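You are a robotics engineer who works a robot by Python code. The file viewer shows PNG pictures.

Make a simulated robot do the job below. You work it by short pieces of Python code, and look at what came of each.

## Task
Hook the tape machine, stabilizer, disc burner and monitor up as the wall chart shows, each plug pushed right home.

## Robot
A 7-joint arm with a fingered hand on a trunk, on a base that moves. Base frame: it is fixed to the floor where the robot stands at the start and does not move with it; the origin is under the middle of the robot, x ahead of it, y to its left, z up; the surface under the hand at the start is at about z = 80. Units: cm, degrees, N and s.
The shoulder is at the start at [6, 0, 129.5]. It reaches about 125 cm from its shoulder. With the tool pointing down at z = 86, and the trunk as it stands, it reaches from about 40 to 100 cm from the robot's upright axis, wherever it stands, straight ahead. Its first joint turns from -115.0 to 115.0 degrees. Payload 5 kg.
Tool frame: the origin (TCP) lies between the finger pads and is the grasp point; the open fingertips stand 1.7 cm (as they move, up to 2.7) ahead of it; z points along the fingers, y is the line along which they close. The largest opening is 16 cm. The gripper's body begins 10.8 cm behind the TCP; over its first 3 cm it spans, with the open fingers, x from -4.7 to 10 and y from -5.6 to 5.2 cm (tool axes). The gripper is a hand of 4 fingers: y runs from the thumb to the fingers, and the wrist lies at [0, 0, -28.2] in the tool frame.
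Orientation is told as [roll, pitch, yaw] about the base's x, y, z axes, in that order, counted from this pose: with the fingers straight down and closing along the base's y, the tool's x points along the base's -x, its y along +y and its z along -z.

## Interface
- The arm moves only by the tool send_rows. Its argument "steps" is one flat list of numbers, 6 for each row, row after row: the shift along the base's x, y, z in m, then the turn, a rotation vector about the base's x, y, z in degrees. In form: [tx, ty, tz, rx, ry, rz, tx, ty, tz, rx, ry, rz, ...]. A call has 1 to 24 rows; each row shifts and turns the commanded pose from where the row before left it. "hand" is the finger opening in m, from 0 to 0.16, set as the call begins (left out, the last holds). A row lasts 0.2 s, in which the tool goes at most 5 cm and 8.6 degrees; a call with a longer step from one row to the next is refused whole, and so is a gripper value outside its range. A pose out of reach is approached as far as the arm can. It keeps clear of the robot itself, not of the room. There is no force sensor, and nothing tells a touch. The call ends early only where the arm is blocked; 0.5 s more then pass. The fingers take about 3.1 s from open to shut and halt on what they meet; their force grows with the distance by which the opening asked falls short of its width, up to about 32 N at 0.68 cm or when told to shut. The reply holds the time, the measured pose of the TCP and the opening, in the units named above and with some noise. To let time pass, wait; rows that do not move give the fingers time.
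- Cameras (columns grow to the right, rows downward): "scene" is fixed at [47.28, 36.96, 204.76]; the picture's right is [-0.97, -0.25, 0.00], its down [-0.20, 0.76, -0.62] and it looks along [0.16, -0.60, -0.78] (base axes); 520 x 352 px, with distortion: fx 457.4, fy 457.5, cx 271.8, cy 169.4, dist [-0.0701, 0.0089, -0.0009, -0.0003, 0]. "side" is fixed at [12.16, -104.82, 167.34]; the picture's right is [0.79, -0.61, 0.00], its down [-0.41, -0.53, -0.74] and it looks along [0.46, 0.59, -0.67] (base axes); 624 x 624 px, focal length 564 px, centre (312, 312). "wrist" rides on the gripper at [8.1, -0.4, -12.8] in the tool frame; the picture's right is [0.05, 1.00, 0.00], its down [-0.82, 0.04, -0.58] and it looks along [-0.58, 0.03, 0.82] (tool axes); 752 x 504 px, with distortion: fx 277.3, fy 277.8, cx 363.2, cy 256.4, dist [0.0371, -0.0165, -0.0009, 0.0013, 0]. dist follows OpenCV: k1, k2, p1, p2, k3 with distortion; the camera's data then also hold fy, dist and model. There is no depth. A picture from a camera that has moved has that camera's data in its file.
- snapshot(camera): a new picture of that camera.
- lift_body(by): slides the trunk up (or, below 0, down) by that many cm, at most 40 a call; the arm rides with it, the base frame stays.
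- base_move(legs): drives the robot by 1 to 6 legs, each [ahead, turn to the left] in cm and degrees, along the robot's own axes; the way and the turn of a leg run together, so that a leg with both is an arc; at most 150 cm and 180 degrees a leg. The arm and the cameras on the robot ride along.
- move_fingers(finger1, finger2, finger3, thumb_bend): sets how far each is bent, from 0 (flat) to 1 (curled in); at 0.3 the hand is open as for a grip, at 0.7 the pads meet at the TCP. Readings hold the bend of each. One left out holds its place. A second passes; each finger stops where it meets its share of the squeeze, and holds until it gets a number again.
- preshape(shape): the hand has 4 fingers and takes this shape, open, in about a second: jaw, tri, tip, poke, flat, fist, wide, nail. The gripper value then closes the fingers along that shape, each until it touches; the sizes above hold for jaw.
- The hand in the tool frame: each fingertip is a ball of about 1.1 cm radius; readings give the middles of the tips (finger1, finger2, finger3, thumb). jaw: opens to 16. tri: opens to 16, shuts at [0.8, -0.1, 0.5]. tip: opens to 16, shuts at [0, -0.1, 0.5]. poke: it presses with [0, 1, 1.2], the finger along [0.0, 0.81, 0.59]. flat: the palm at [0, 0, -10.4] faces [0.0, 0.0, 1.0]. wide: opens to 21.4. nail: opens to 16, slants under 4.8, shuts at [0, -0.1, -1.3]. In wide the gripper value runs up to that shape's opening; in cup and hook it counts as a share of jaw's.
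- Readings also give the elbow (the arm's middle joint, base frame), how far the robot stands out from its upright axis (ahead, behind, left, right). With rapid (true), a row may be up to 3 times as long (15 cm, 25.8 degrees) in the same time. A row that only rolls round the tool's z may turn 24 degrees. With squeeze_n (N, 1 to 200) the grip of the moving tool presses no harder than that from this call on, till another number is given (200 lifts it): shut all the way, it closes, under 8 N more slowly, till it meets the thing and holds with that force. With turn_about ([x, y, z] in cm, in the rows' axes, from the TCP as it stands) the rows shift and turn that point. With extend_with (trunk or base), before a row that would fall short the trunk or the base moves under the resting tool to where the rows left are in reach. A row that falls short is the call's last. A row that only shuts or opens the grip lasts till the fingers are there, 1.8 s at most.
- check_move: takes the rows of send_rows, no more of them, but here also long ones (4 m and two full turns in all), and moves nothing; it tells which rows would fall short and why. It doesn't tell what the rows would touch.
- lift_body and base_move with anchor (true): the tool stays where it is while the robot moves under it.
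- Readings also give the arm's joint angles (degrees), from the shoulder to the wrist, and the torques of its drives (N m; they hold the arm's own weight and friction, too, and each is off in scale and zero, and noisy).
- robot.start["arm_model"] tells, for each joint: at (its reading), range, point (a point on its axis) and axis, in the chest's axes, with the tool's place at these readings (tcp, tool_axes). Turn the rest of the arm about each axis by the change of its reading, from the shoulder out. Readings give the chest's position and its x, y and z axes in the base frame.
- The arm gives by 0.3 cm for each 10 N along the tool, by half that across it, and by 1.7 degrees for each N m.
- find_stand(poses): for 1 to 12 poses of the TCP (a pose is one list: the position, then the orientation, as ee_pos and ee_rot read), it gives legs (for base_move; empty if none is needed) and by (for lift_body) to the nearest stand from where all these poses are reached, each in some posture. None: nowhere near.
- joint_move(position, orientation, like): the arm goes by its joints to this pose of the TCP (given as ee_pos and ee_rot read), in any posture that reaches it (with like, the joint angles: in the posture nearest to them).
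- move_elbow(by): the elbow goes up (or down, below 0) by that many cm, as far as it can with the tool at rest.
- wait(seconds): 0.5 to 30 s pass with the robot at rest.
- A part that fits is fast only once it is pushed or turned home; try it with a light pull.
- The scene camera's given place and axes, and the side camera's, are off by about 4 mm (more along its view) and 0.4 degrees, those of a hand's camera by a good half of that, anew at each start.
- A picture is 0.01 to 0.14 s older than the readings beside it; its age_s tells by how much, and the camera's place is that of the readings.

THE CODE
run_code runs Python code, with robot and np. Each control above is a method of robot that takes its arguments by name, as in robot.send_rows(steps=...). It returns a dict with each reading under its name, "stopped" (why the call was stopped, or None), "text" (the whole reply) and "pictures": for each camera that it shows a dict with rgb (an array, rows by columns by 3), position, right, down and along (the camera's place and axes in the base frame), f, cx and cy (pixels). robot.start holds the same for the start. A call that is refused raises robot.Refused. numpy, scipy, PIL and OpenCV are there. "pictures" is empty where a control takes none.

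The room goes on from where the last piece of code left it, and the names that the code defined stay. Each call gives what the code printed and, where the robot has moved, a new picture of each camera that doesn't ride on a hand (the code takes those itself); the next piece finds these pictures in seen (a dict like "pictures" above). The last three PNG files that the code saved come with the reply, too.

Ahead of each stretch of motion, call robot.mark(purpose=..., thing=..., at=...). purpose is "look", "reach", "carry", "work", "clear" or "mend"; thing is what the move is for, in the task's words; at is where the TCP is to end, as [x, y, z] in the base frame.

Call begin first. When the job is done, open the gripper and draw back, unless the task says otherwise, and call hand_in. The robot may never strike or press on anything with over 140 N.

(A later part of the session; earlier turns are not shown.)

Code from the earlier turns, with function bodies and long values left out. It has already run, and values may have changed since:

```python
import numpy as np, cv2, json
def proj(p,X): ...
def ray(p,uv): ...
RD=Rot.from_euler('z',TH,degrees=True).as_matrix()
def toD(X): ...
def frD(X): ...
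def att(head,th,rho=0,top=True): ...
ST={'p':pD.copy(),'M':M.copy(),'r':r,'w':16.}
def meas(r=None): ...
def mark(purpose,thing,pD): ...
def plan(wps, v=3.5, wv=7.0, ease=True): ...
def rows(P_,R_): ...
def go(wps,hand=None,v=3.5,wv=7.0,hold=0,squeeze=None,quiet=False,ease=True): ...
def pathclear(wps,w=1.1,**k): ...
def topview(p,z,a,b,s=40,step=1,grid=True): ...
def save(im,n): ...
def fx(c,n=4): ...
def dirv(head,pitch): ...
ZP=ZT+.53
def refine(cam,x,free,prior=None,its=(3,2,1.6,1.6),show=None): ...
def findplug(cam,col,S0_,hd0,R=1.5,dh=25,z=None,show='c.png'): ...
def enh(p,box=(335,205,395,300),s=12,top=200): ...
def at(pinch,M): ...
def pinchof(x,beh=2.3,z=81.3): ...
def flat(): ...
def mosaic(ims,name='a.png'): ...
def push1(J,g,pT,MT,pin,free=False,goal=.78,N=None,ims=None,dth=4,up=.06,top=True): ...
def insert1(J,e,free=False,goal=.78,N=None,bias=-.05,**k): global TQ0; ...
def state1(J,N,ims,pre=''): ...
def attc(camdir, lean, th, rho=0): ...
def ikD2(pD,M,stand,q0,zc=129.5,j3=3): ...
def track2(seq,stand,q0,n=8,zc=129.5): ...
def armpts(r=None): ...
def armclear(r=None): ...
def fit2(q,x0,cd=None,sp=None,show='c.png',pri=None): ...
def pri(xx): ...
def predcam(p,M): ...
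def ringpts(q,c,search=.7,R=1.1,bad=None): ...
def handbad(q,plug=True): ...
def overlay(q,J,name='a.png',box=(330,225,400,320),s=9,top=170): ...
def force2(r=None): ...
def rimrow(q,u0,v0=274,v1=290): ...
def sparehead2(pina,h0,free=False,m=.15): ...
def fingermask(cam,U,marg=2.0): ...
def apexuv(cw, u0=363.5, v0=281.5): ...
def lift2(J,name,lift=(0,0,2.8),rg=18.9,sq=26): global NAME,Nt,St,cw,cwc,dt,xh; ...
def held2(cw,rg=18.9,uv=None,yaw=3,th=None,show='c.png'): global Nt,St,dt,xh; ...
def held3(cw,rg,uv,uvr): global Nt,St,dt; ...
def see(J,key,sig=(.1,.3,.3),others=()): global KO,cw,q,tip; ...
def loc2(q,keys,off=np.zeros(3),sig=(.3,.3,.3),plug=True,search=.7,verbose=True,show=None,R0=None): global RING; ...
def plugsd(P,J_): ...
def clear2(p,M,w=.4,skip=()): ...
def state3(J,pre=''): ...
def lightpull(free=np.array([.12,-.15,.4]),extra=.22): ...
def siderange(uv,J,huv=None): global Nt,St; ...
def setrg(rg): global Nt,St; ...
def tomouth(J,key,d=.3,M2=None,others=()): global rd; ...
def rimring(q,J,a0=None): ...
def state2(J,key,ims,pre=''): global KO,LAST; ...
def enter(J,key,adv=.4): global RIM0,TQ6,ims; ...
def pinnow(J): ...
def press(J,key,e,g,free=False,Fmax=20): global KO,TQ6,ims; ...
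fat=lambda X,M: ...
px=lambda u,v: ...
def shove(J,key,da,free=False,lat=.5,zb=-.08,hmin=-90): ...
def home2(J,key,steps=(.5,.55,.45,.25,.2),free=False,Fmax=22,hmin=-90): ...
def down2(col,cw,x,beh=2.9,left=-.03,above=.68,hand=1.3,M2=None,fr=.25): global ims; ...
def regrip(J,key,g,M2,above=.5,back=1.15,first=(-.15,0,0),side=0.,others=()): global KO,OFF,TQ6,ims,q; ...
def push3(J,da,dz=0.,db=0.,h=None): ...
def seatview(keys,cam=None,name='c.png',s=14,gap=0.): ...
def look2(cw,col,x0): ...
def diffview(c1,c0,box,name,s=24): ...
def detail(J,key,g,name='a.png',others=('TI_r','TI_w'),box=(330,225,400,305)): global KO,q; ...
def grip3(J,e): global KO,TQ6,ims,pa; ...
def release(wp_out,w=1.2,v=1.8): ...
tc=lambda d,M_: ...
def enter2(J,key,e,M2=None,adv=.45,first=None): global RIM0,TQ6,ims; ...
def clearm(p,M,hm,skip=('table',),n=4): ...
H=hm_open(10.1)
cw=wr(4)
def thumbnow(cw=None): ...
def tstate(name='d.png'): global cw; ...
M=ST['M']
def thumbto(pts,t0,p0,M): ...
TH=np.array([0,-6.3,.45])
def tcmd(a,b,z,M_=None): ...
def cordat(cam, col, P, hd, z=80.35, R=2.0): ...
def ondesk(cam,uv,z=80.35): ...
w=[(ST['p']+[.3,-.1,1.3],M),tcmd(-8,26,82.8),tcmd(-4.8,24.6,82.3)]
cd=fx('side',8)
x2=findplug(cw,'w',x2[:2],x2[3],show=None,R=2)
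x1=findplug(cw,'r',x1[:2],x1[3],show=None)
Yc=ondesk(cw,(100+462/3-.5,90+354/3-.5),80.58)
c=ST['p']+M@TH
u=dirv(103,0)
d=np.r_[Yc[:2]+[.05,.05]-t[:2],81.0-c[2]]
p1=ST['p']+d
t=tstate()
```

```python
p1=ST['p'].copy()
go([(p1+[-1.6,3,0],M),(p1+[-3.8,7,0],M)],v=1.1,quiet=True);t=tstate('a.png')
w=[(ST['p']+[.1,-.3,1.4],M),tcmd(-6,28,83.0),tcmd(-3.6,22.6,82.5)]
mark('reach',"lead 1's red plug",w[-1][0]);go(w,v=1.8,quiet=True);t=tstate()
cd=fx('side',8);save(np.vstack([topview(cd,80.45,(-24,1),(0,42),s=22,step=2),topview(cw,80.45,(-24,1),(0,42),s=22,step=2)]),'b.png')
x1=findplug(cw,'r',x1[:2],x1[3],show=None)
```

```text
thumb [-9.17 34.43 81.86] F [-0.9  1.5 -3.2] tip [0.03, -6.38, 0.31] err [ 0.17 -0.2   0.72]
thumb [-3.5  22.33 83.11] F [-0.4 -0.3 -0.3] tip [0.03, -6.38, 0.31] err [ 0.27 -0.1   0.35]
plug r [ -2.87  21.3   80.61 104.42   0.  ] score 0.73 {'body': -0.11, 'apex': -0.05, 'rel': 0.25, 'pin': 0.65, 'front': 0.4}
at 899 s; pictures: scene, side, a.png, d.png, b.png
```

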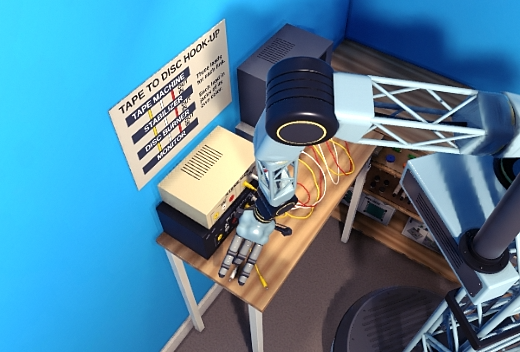

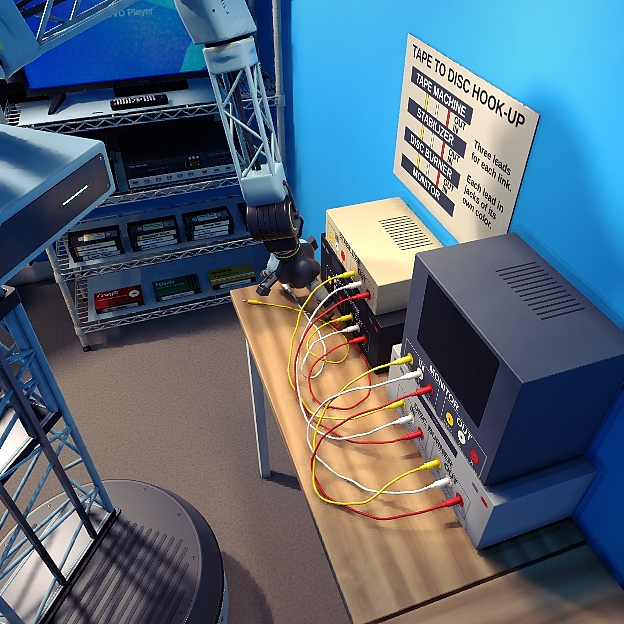

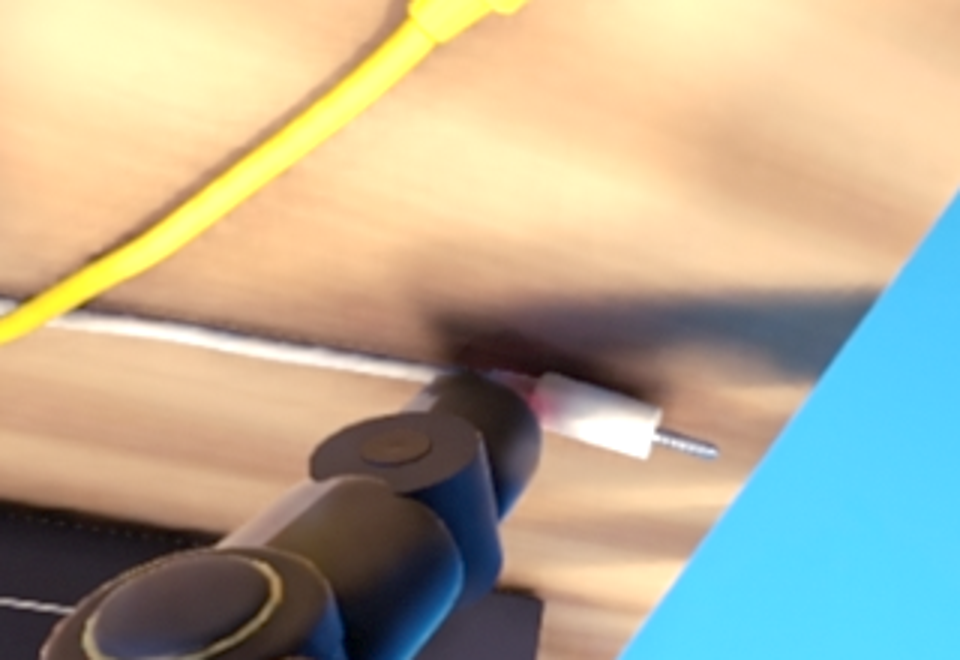

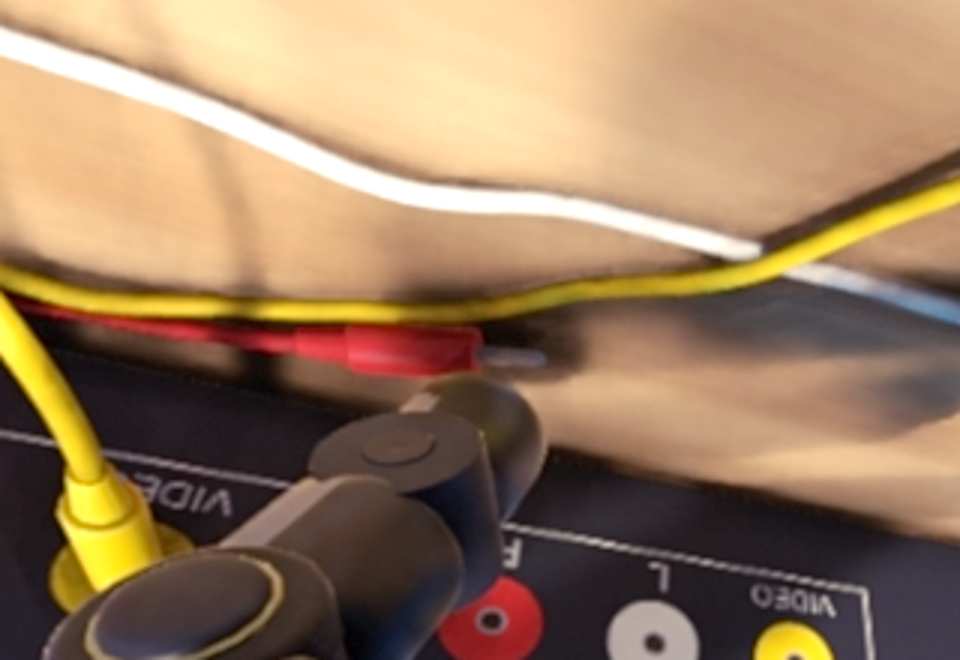

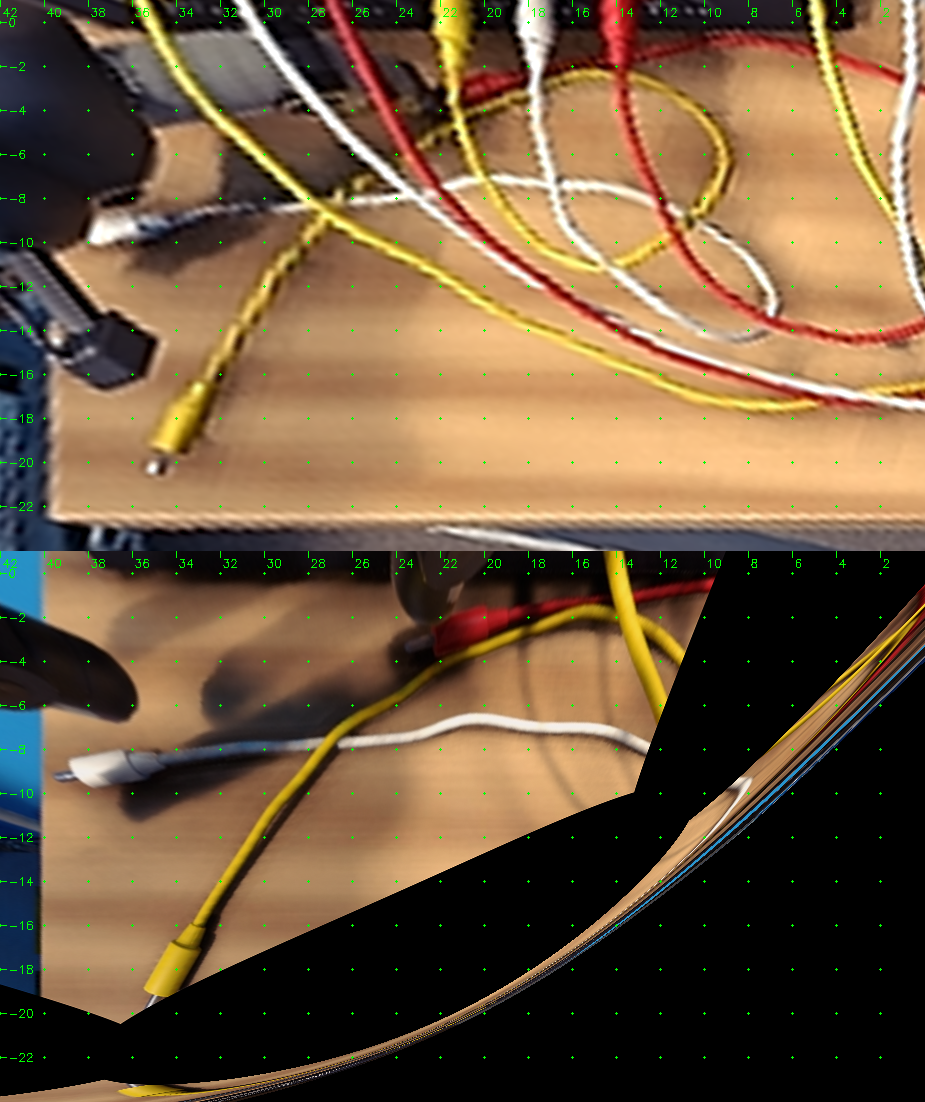

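```python
y=x1.copy();y[:3]+=dirv(y[3],0)*1.0;x1,sd,inf=refine(cw,y,[0,1,3],its=(3,2,1.6),show='c.png');print(x1,inf)
u=dirv(x1[3],0);T=x1[:3]-u*.85+[.05,0,0]
c=ST['p']+M@TH;d=np.r_[T[:2]-t[:2],81.5-c[2]];print(d);print(clearm(meas()[0]+d,M,H))
TQ6=np.array(ST['r']['joint torques'])[:6];p1=ST['p']+d
mark('work',"lead 1's red plug: slide it left along the panel",p1+u*15.5)
go([(ST['p']+d*[1,1,.4],M),(p1,M)],v=.5,quiet=True);t=tstate('a.png')
go([(p1+u*1.5,M),(p1+u*3.5,M)],v=.9,quiet=True);t=tstate()
```

```text
[ -3.19  22.26  80.61 106.46   0.  ] {'body': 0.26, 'rear': 0.81, 'apex': -0.2, 'rel': 0.74, 'pin': 0.16, 'front': 0.6}
[ 0.6  -0.89 -1.  ]
[('thumb/TO_y', 0.55), ('thumb/tape', 1.14), ('palm/stab', 3.48), ('thumb/TO_w', 3.62)]
thumb [-2.99 21.63 82.55] F [ -1.   -1.  -10.5] tip [0.03, -6.38, 0.31] err [ 0.16 -0.04  0.94]
thumb [-3.82 24.96 81.99] F [ 0.6  0.1 -0.2] tip [0.05, -6.37, 0.45] err [ 0.06 -0.02  0.38]
at 902 s; pictures: scene, side, c.png, a.png, d.png
```

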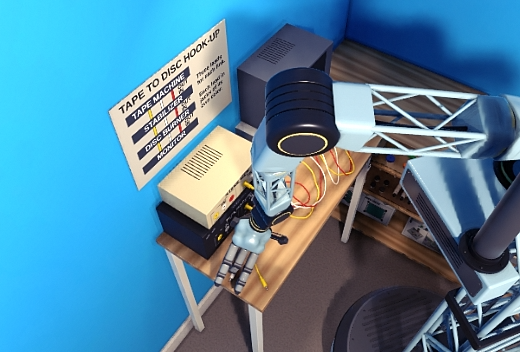

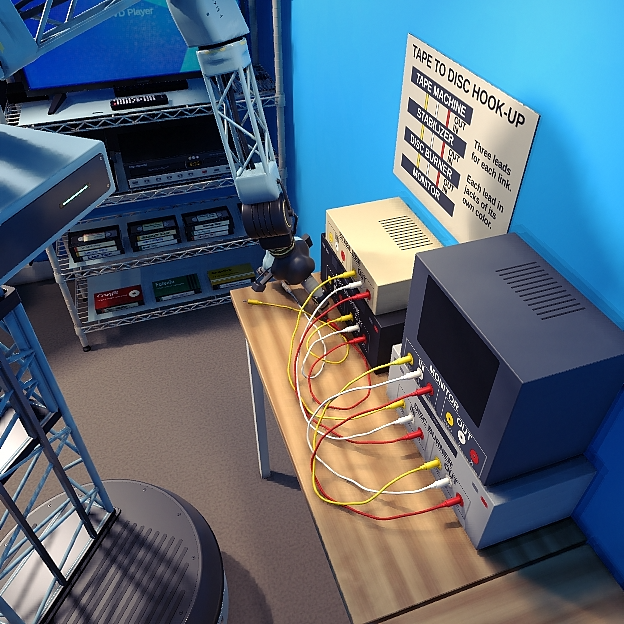

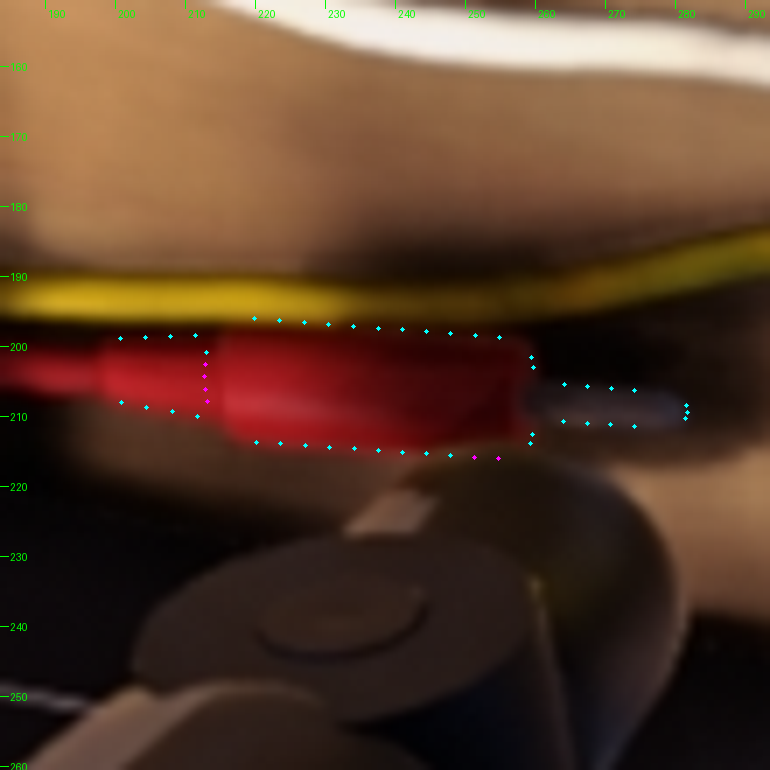

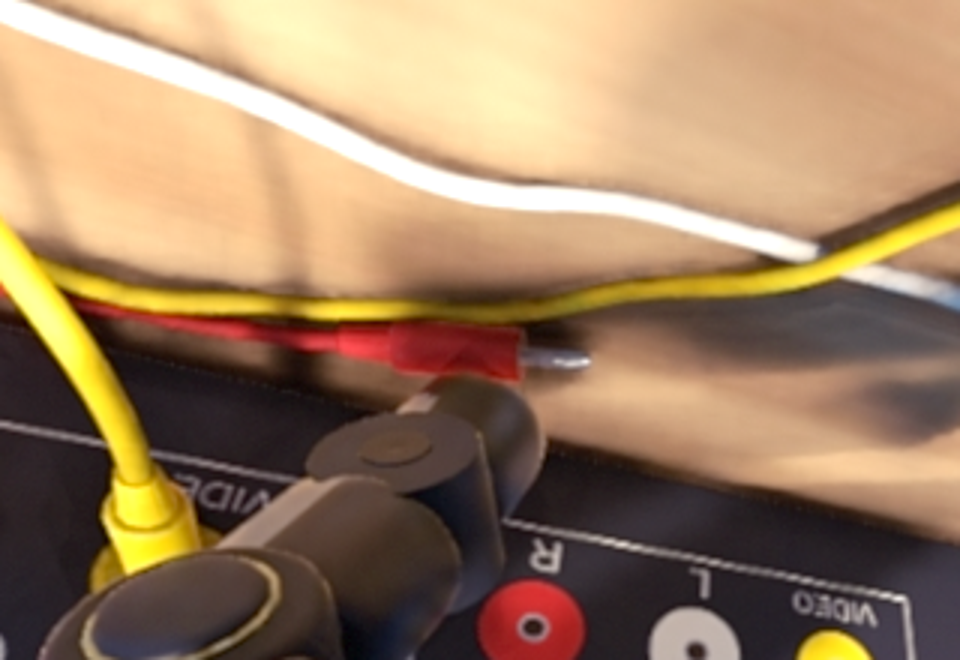

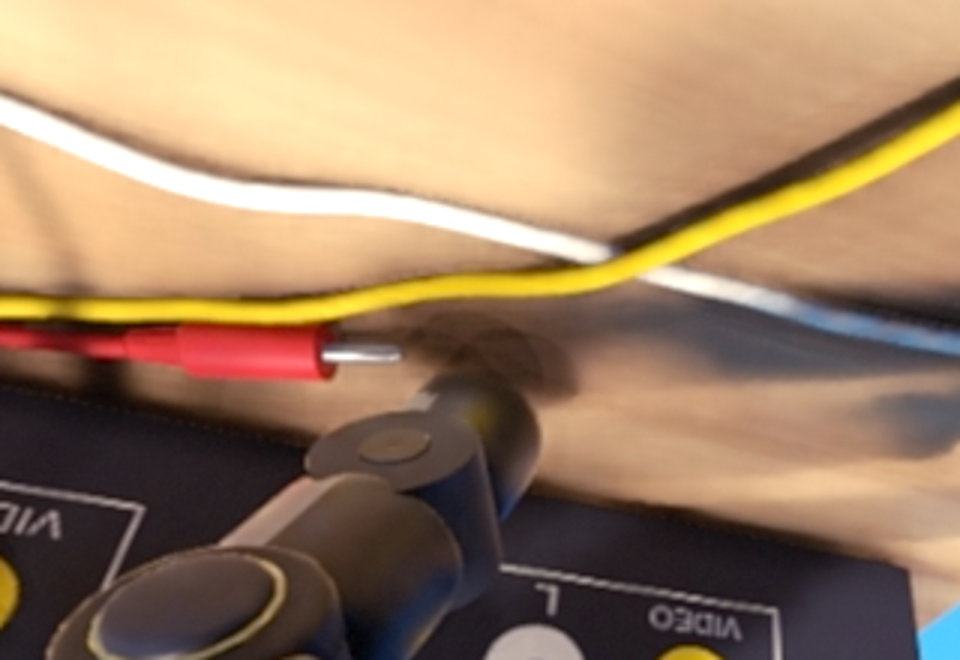

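```python
x1=findplug(cw,'r',x1[:2],x1[3],R=.6,show='c.png')
u=dirv(x1[3],0);n=np.array([u[1],-u[0],0]);T=x1[:3]-u*.95+n*.52
c=ST['p']+M@TH;d=np.r_[T[:2]-t[:2],81.5-c[2]];print(T,d);print(clearm(meas()[0]+d+[0,0,.2],M,H))
p0=ST['p'].copy();p1=p0+d
mark('mend',"lead 1's red plug: slide it left along the panel",p1+u*15.5)
go([(p0+[.3,-.3,.7],M),(p1+[0,0,.7],M)],v=1.,quiet=True);t=tstate('a.png');e=T-t;e[2]=0;print('e',e);p1=p1+e*.7
TQ6=np.array(ST['r']['joint torques'])[:6]
go([(p1,M)],v=.4,quiet=True);t=tstate('a.png')
go([(p1+u*1.5,M)],v=.6,quiet=True);t=tstate()
```

```text
plug r [ -3.56  22.07  80.61 109.94   0.  ] score 0.74 {'body': -0.05, 'apex': 0.11, 'rel': -0.66, 'pin': -0.7, 'front': -0.14}
[-2.75 21.35 80.61] [ 1.07 -3.61  0.  ]
[('thumb/TO_y', 0.52), ('thumb/tape', 1.26), ('thumb/TO_w', 3.59), ('palm/stab', 3.6)]
thumb [-2.75 21.31 82.78] F [ 0.3 -0.1  0.4] tip [0.05, -6.37, 0.45] err [ 0.18 -0.1   0.44]
e [0.01 0.04 0.  ]
thumb [-2.77 21.34 82.06] F [-0.9 -0.  -1.3] tip [0.0, -6.36, 0.39] err [ 0.15 -0.21  0.46]
thumb [-3.4  22.8  81.96] F [ 0.7  0.2 -1.6] tip [0.0, -6.43, 0.42] err [ 0.07 -0.21  0.35]
at 906 s; pictures: scene, side, c.png, a.png, d.png
```

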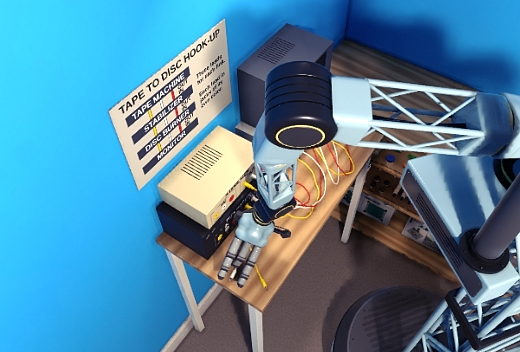

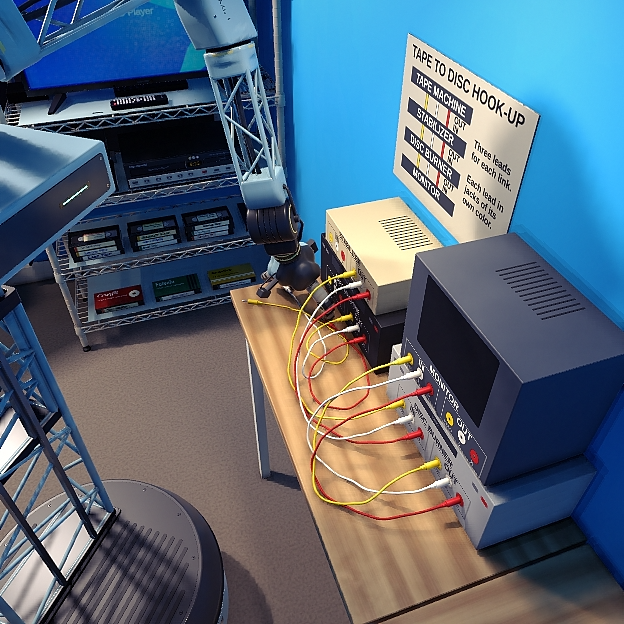

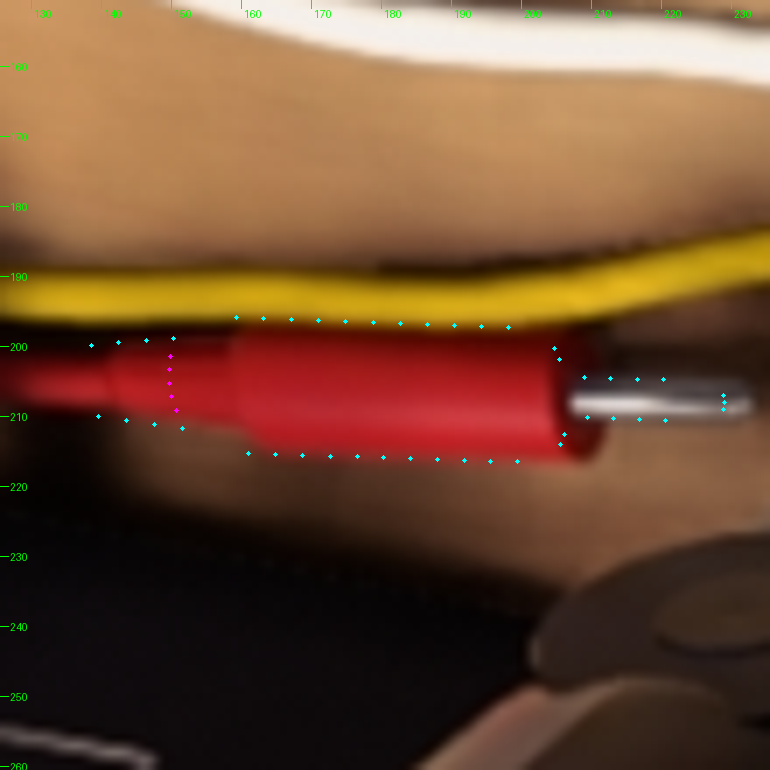

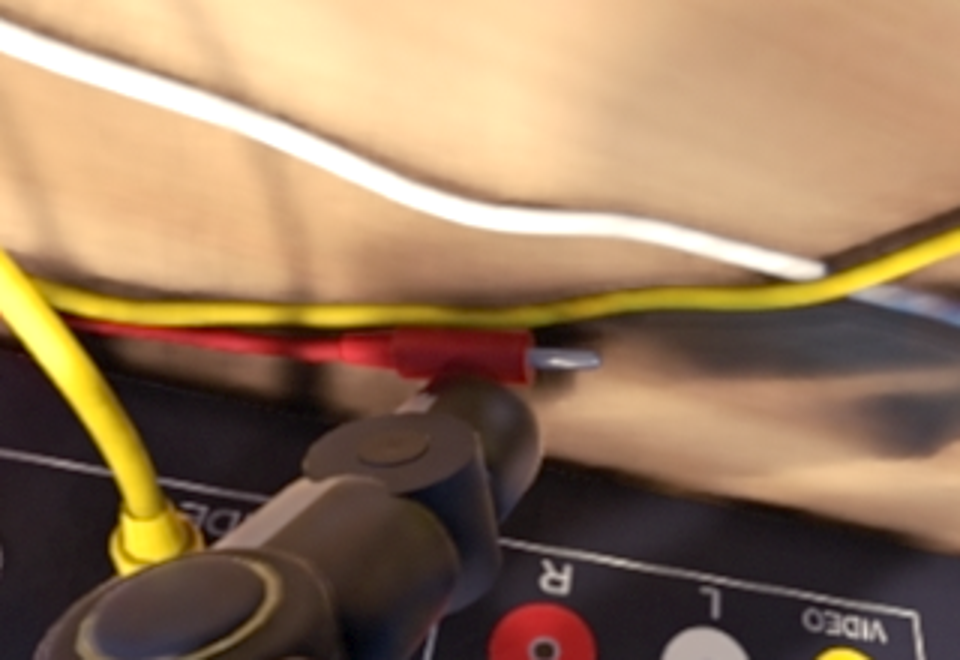

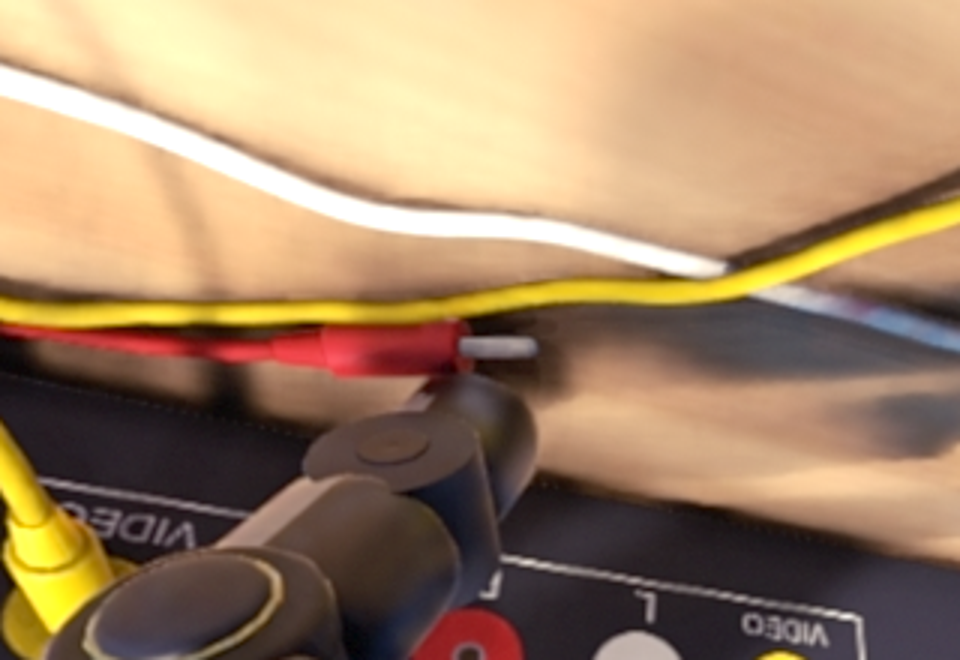

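```python
y=np.array([-4.1,22.6,ZP,108,0]);x1,sd,inf=refine(cw,y,[0,1,3],its=(4,3,2,1.6),show='c.png');print(x1,inf)
Pr=ondesk(cw,(100+272/3-.5,90+350/3-.5),80.58);print('relief end',Pr)
for h,th,ro in ((22,22,3),(8,35,3),(8,40,2),(8,45,2),(0,40,2),(15,45,2),(8,50,3)):
    M_=att(h,th,ro,False);p=Pr*[1,1,0]+[.1,0,81.75]-M_@TH+[-.3,-.1,0];P=[p+M_@v for v in ST['r']['fingertips']]
    print(h,th,ro,clearm(p,M_,H,n=4),np.round([v[2] for v in P],1),'cam',np.round(p+M_@[8.1,-.4,-12.6],1))
```

```text
[ -4.48  22.46  80.61 114.08   0.  ] {'body': -0.24, 'apex': -0.14, 'rel': -0.35, 'pin': 0.26, 'front': 1.01}
relief end [-3.07 19.36 80.58]
22 22 3 [('thumb/TO_y', -1.38), ('thumb/tape', 1.56), ('thumb/TO_w', 1.59), ('palm/SO_y', 2.21)] [83.5 82.3 85.6 81.8] cam [-16.8  19.6  91.1]
8 35 3 [('thumb/TO_y', -0.42), ('thumb/tape', 1.58), ('thumb/TO_w', 2.1), ('f3/tape', 3.22)] [82.7 82.3 86.  81.8] cam [-18.   22.8  88.1]
8 40 2 [('thumb/TO_y', -0.21), ('thumb/tape', 1.58), ('thumb/TO_w', 2.26), ('f2/tape', 3.46)] [82.  82.1 85.8 81.8] cam [-18.5  22.9  86.7]
8 45 2 [('thumb/TO_y', -0.0), ('thumb/tape', 1.59), ('thumb/TO_w', 2.39), ('f2/tape', 3.46)] [81.7 82.1 85.8 81.8] cam [-18.9  22.9  85.5]
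0 40 2 [('thumb/TO_y', 0.03), ('f3/tape', 0.93), ('thumb/tape', 1.59), ('f2/tape', 1.73)] [82.  82.1 85.8 81.8] cam [-17.9  25.   86.7]
15 45 2 [('thumb/TO_y', -0.2), ('thumb/tape', 1.58), ('thumb/TO_w', 1.93), ('thumb/TO_r', 4.78)] [81.7 82.1 85.8 81.8] cam [-19.2  21.   85.5]
8 50 3 [('thumb/TO_y', 0.21), ('thumb/tape', 1.59), ('thumb/TO_w', 2.49), ('f2/tape', 3.45)] [81.7 82.3 86.2 81.8] cam [-19.1  22.9  84.2]
at 906 s; pictures: c.png
```

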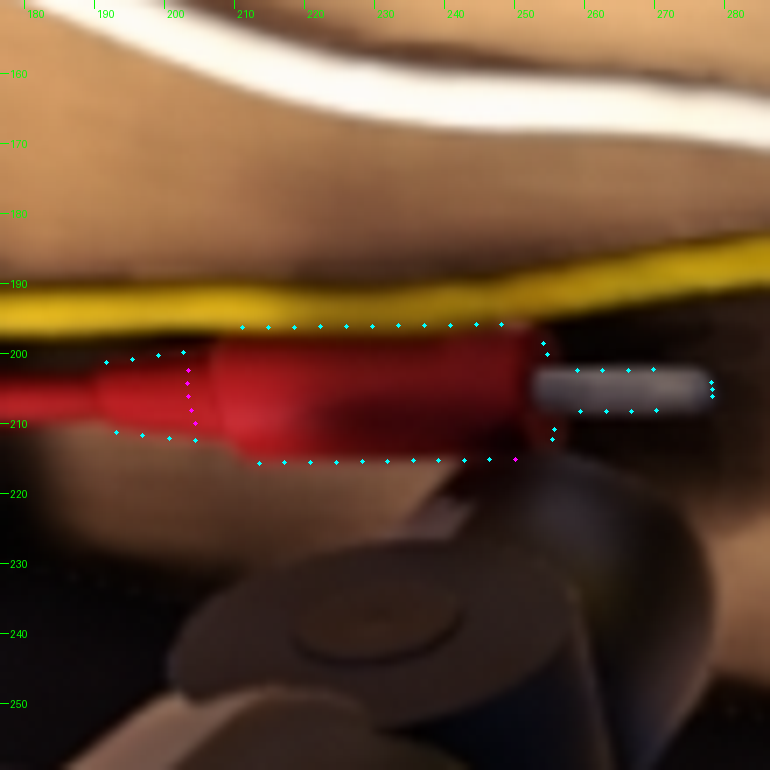

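```python
M=att(10,28,3,False);TH=np.array([0,-9.25,.4])
w=[(ST['p']+[0,.3,1.0],ST['M']),tcmd(-3.6,21.2,82.4,M)]
print(w[-1][0]-ST['p'])
mark('mend',"lead 1's red plug: slide it left along the panel",w[-1][0]+[-4,14,-1.3])
go(w,hand=16,v=.6,wv=2.5,hold=1,quiet=True);t=tstate('a.png');print(ST['r']['fingertips'])
save(enh(cw,(60,130,260,300),5,170),'d.png')
cs=fx('scene',8);cd=fx('side',8);u_=proj(cd,frD(np.array([-3.3,19.5,83.])))[0].astype(int);save(enh(cd,(u_[0]-40,u_[1]-40,u_[0]+30,u_[1]+25),11,200),'b.png')
```

```text
[0.54 1.6  0.99]
thumb [-3.49 21.04 82.75] F [ 0.7 -0.8  0.6] tip [-0.07, -9.32, 0.41] err [ 0.19 -0.08  0.52]
[[2.95, 12.51, -1.52], [0.04, 9.07, 0.65], [-3.03, 12.38, -1.39], [-0.07, -9.32, 0.41]]
at 909 s; pictures: scene, side, a.png, d.png, b.png
```

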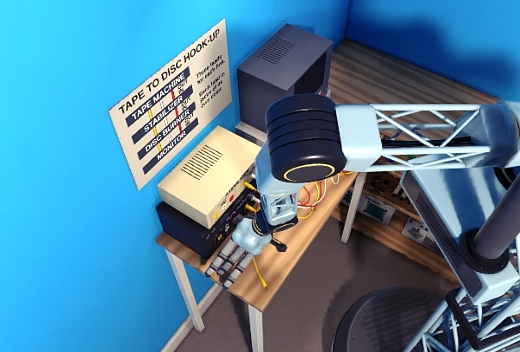

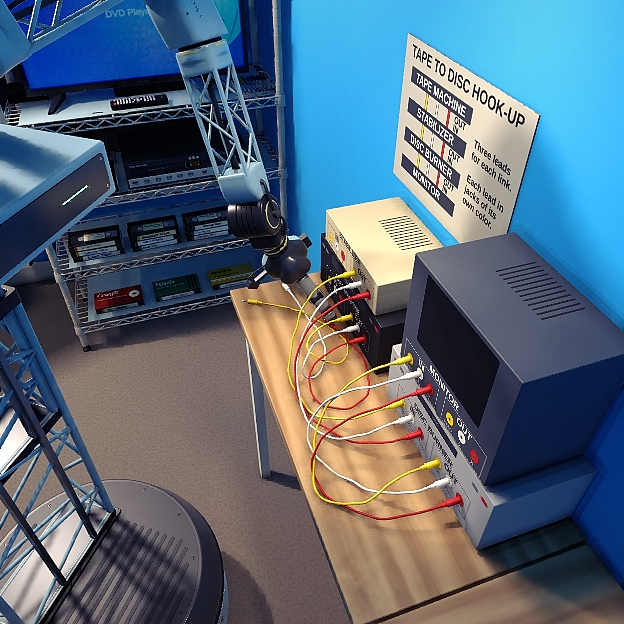

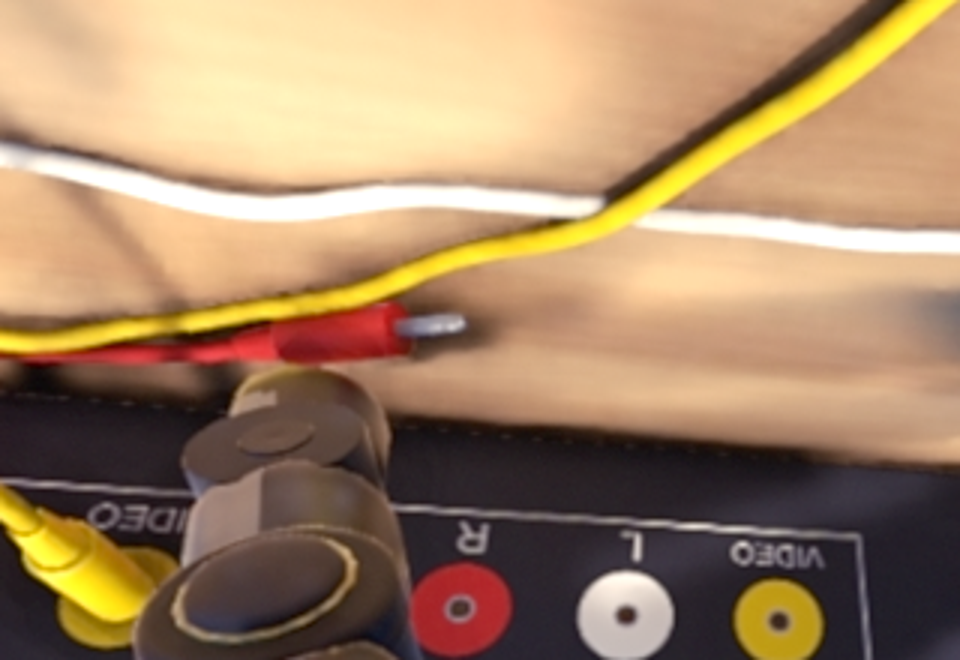

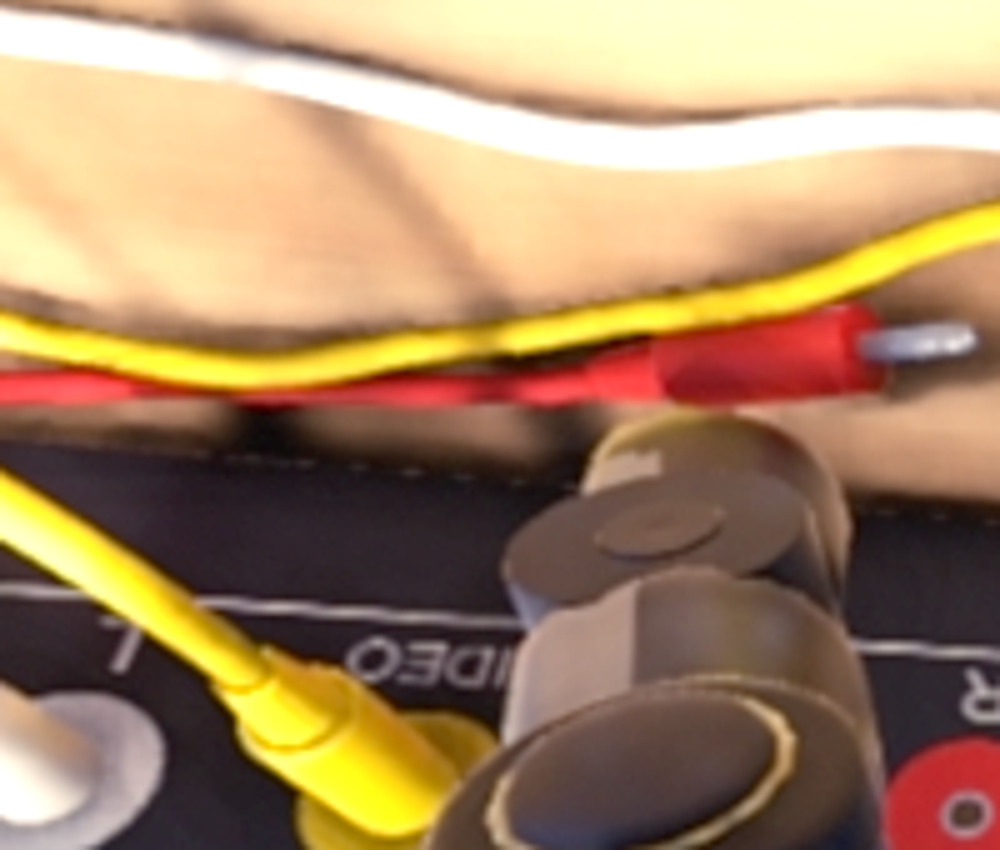

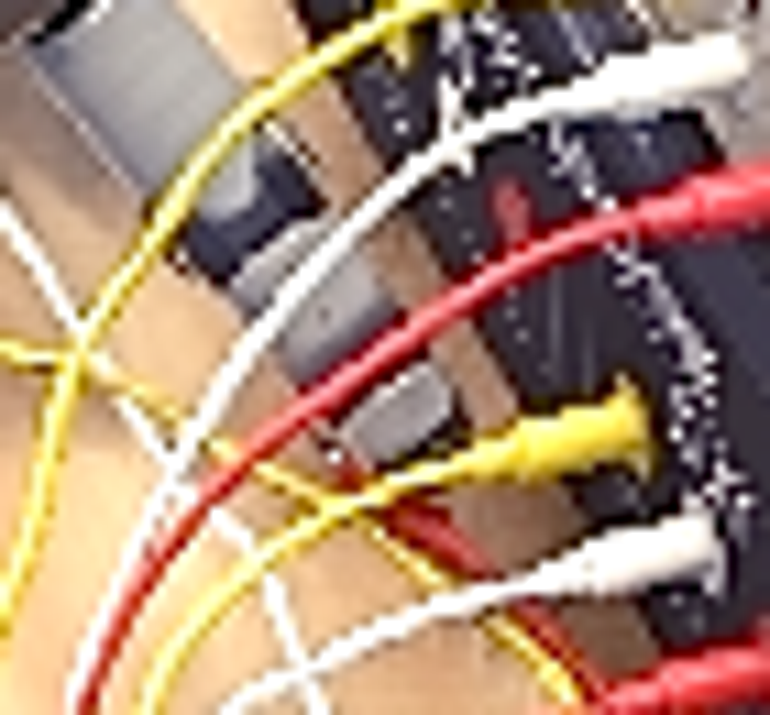

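```python
Pr=ondesk(cw,(177.5,205.5),80.58);print(Pr,t)
u=dirv(104,0);c=ST['p']+M@TH;d=np.r_[Pr[:2]+[.0,.08]-t[:2],81.05-c[2]];print(d)
p0=ST['p'].copy();p1=p0+d;TQ6=np.array(ST['r']['joint torques'])[:6]
go([(p0+d*[1,1,.3],M),(p1,M)],v=.5,quiet=True);t=tstate('a.png')
go([(p1+u*2,M)],v=.7,quiet=True);t=tstate()
```

```text
[-3.08 19.27 80.58] [-3.49 21.04 82.75]
[ 0.4  -1.69 -1.35]
thumb [-3.25 19.23 81.71] F [-0.4  1.9 -3.2] tip [0.01, -9.41, 0.33] err [ 0.02 -0.25  0.64]
thumb [-3.6  21.33 81.94] F [-1.3  2.5 -3. ] tip [0.04, -9.16, 0.41] err [ 0.27 -0.27  0.68]
at 912 s; pictures: scene, side, a.png, d.png
```

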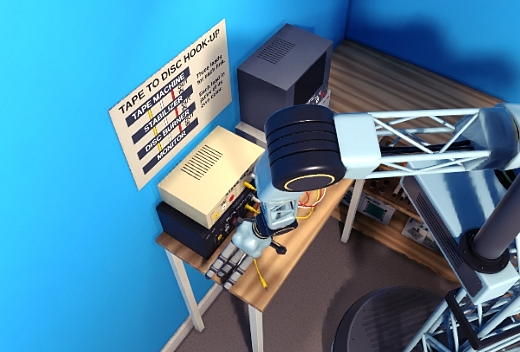

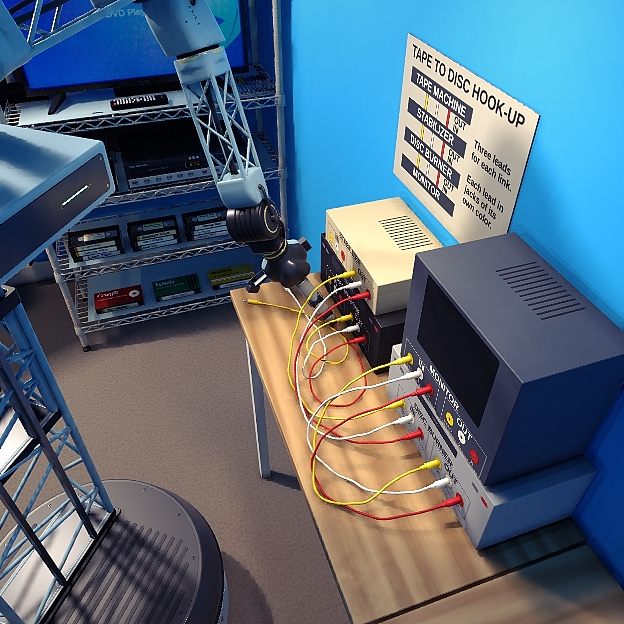

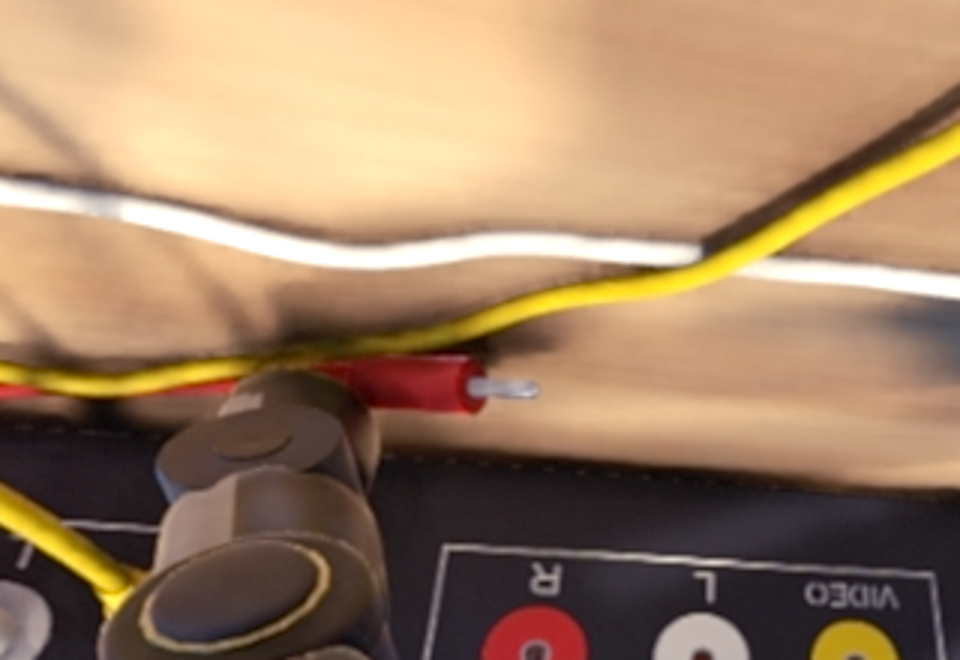

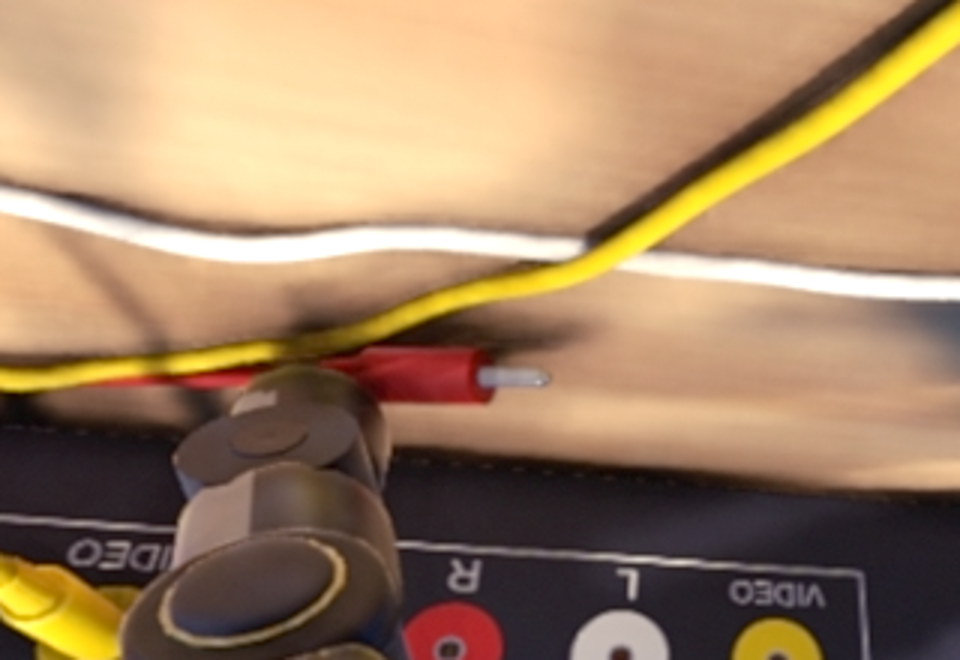

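```python
p1=ST['p'].copy()
go([(p1+[-.8,4,0],M),(p1+[-1.6,8,0],M),(p1+[-2.5,12.7,0],M)],v=1.2,quiet=True);t=tstate()
cd=fx('side',8);cs=fx('scene',8);save(np.vstack([topview(cd,80.45,(-24,1),(0,42),s=22,step=2),topview(cs,80.45,(-24,1),(0,42),s=22,step=2)]),'b.png')
```

```text
thumb [-6.15 34.13 81.9 ] F [-0.6  2.4 -1.9] tip [0.04, -9.16, 0.41] err [ 0.18 -0.31  0.84]
at 915 s; pictures: scene, side, d.png, b.png
```

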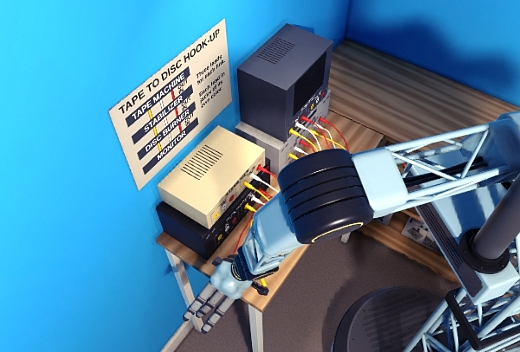

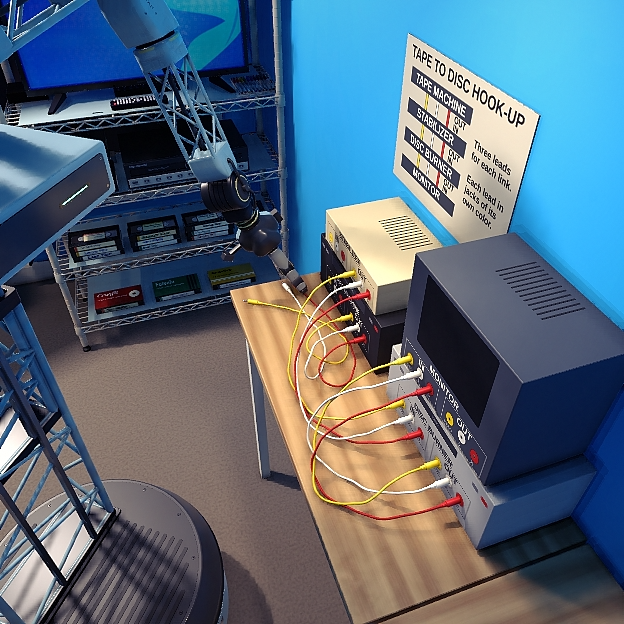

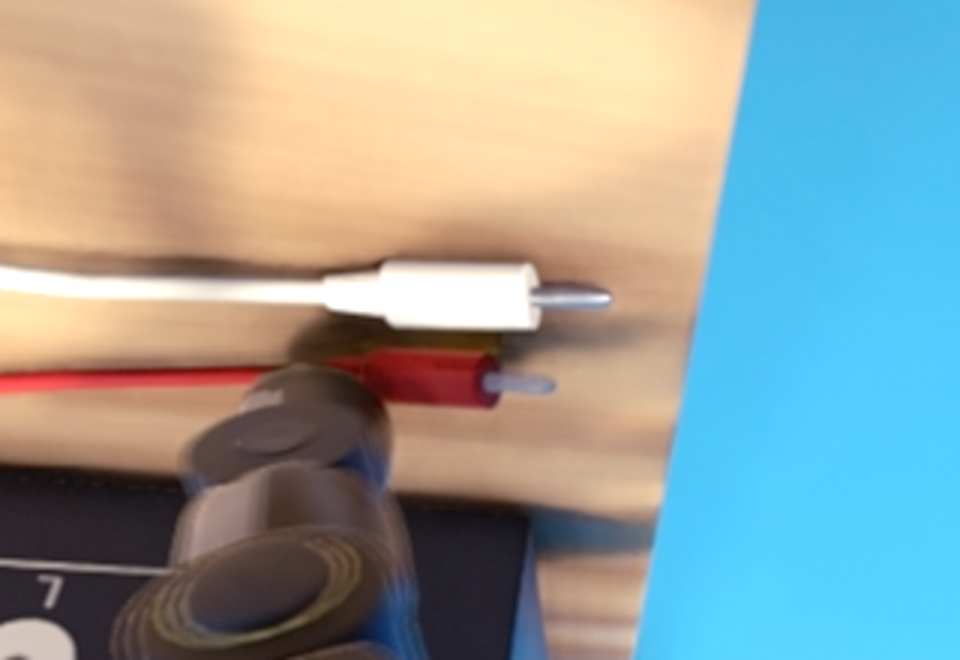

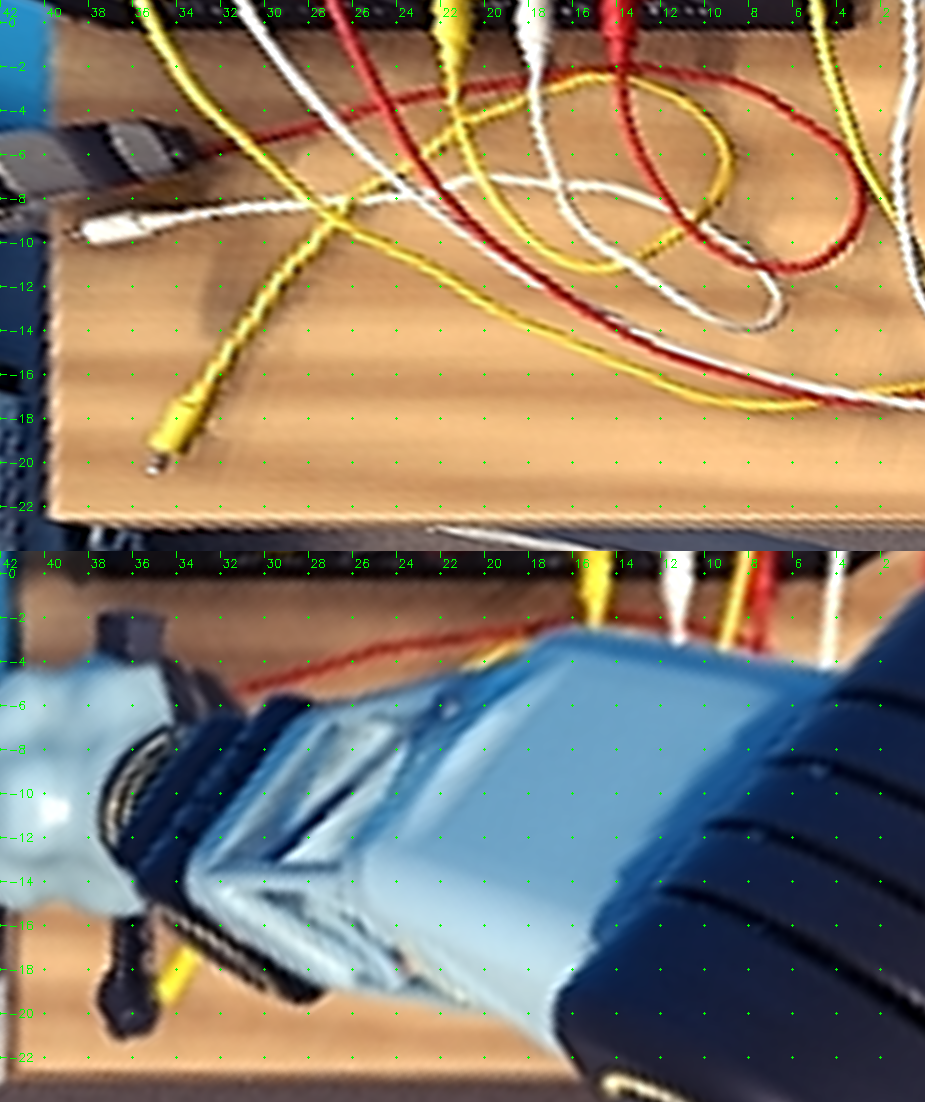

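```python
x3=findplug(cs,'y',(-19.3,34.7),152,show=None) 
x3=np.array([-18.9,34.75,ZP,152,0.])
OFF=np.array([.2,-.12,.5]);hd=146
P=pinchof(x3,2.85,81.45)+[0,0,1.3];M=att(hd,22,0,False)
w1=[(ST['p']+[0,0,2.5],ST['M'])]
w2=[at(np.array([-13,39,89.]),att(50,22,0,False)),at(np.array([-17,35,88.]),att(110,22,0,False)),at(P+[-.5,.3,1.5],att(hd-3,22,0,False)),at(P,M)]
P_,R_=plan(w1+w2,2.3,6.5);print(len(P_))
seq=w1+w2+[at(np.array([-18,33,86.]),att(110,22,0,False)),at(np.array([-16,32,93.]),att(55,22,2,False)),at(np.array([-8,30.8,97.6]),att(0,22,3,False))]
P_=np.array([ST['p']]+[s[0] for s in seq]);R_=[ST['M']]+[s[1] for s in seq]
r=robot.check_move(steps=[float(v) for row in rows(P_,R_) for v in row]);print(r['text'],ST['r']['joint angles'],ST['r']["joints allow a turn about the tool's z of"])
print(pathclear(w1+w2,v=2.3,wv=6.5)); print([ (j['range']) for j in robot.start['arm_model']['joints']] if 'joints' in robot.start['arm_model'] else robot.start['arm_model'])
```

```text
plug y [-19.22  34.55  80.61 151.     0.  ] score 0.66 {'body': -0.23, 'rear': 0.51, 'apex': 1.17, 'rel': 0.2, 'pin': -0.44, 'front': 0.29}
26
every row is in reach
fingertips at the last pose, as now bent (base frame): [[73.3, -10.0, 97.4], [75.6, -14.5, 96.4], [78.6, -12.1, 99.5], [69.7, -31.6, 95.4]] [-95.0, 76.9, -19.4, 101.4, -2.2, -19.6, -41.0] [300.0, -30.0]
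(25, [('f1/table', 0.2), ('thumb/table', 0.8), ('f2/table', 0.8), ('cam/tape', 3.1), ('f3/table', 3.7), ('cam/stab', 3.7)])
{'at': [77.48, 32.86, 24.55, 91.68, -15.22, 58.77, -138.47], 'range': [[-112.0, 112.0], [-18.0, 155.0], [-147.0, 147.0], [2.0, 147.0], [-164.0, 164.0], [-115.0, 115.0], [-172.0, 172.0]], 'point': [[6.0, 0.02, -9.99], [6.0, 0.02, 0.01], [7.76, -7.91, 12.59], [14.33, -29.24, 39.81], [23.28, -41.05, 35.74], [41.06, -61.11, 19.52], [41.07, -61.11, 12.52]], 'axis': [[0.0, -0.0002, -1.0], [0.9762, 0.2167, 0.0], [0.1176, -0.5295, 0.8401], [0.8124, 0.5378, 0.2253], [0.5675, -0.6402, -0.5179], [0.7486, 0.663, 0.0008], [0.001, 0.0, -1.0]], 'slides': [False, False, False, False, False, False, False], 'tcp': [41.09, -61.11, -8.66], 'tool_axes': [[-1.0, 0.0001, -0.001], [0.0001, 1.0, 0.0], [0.001, 0.0, -1.0]]}
at 915 s; pictures: scene, side
```

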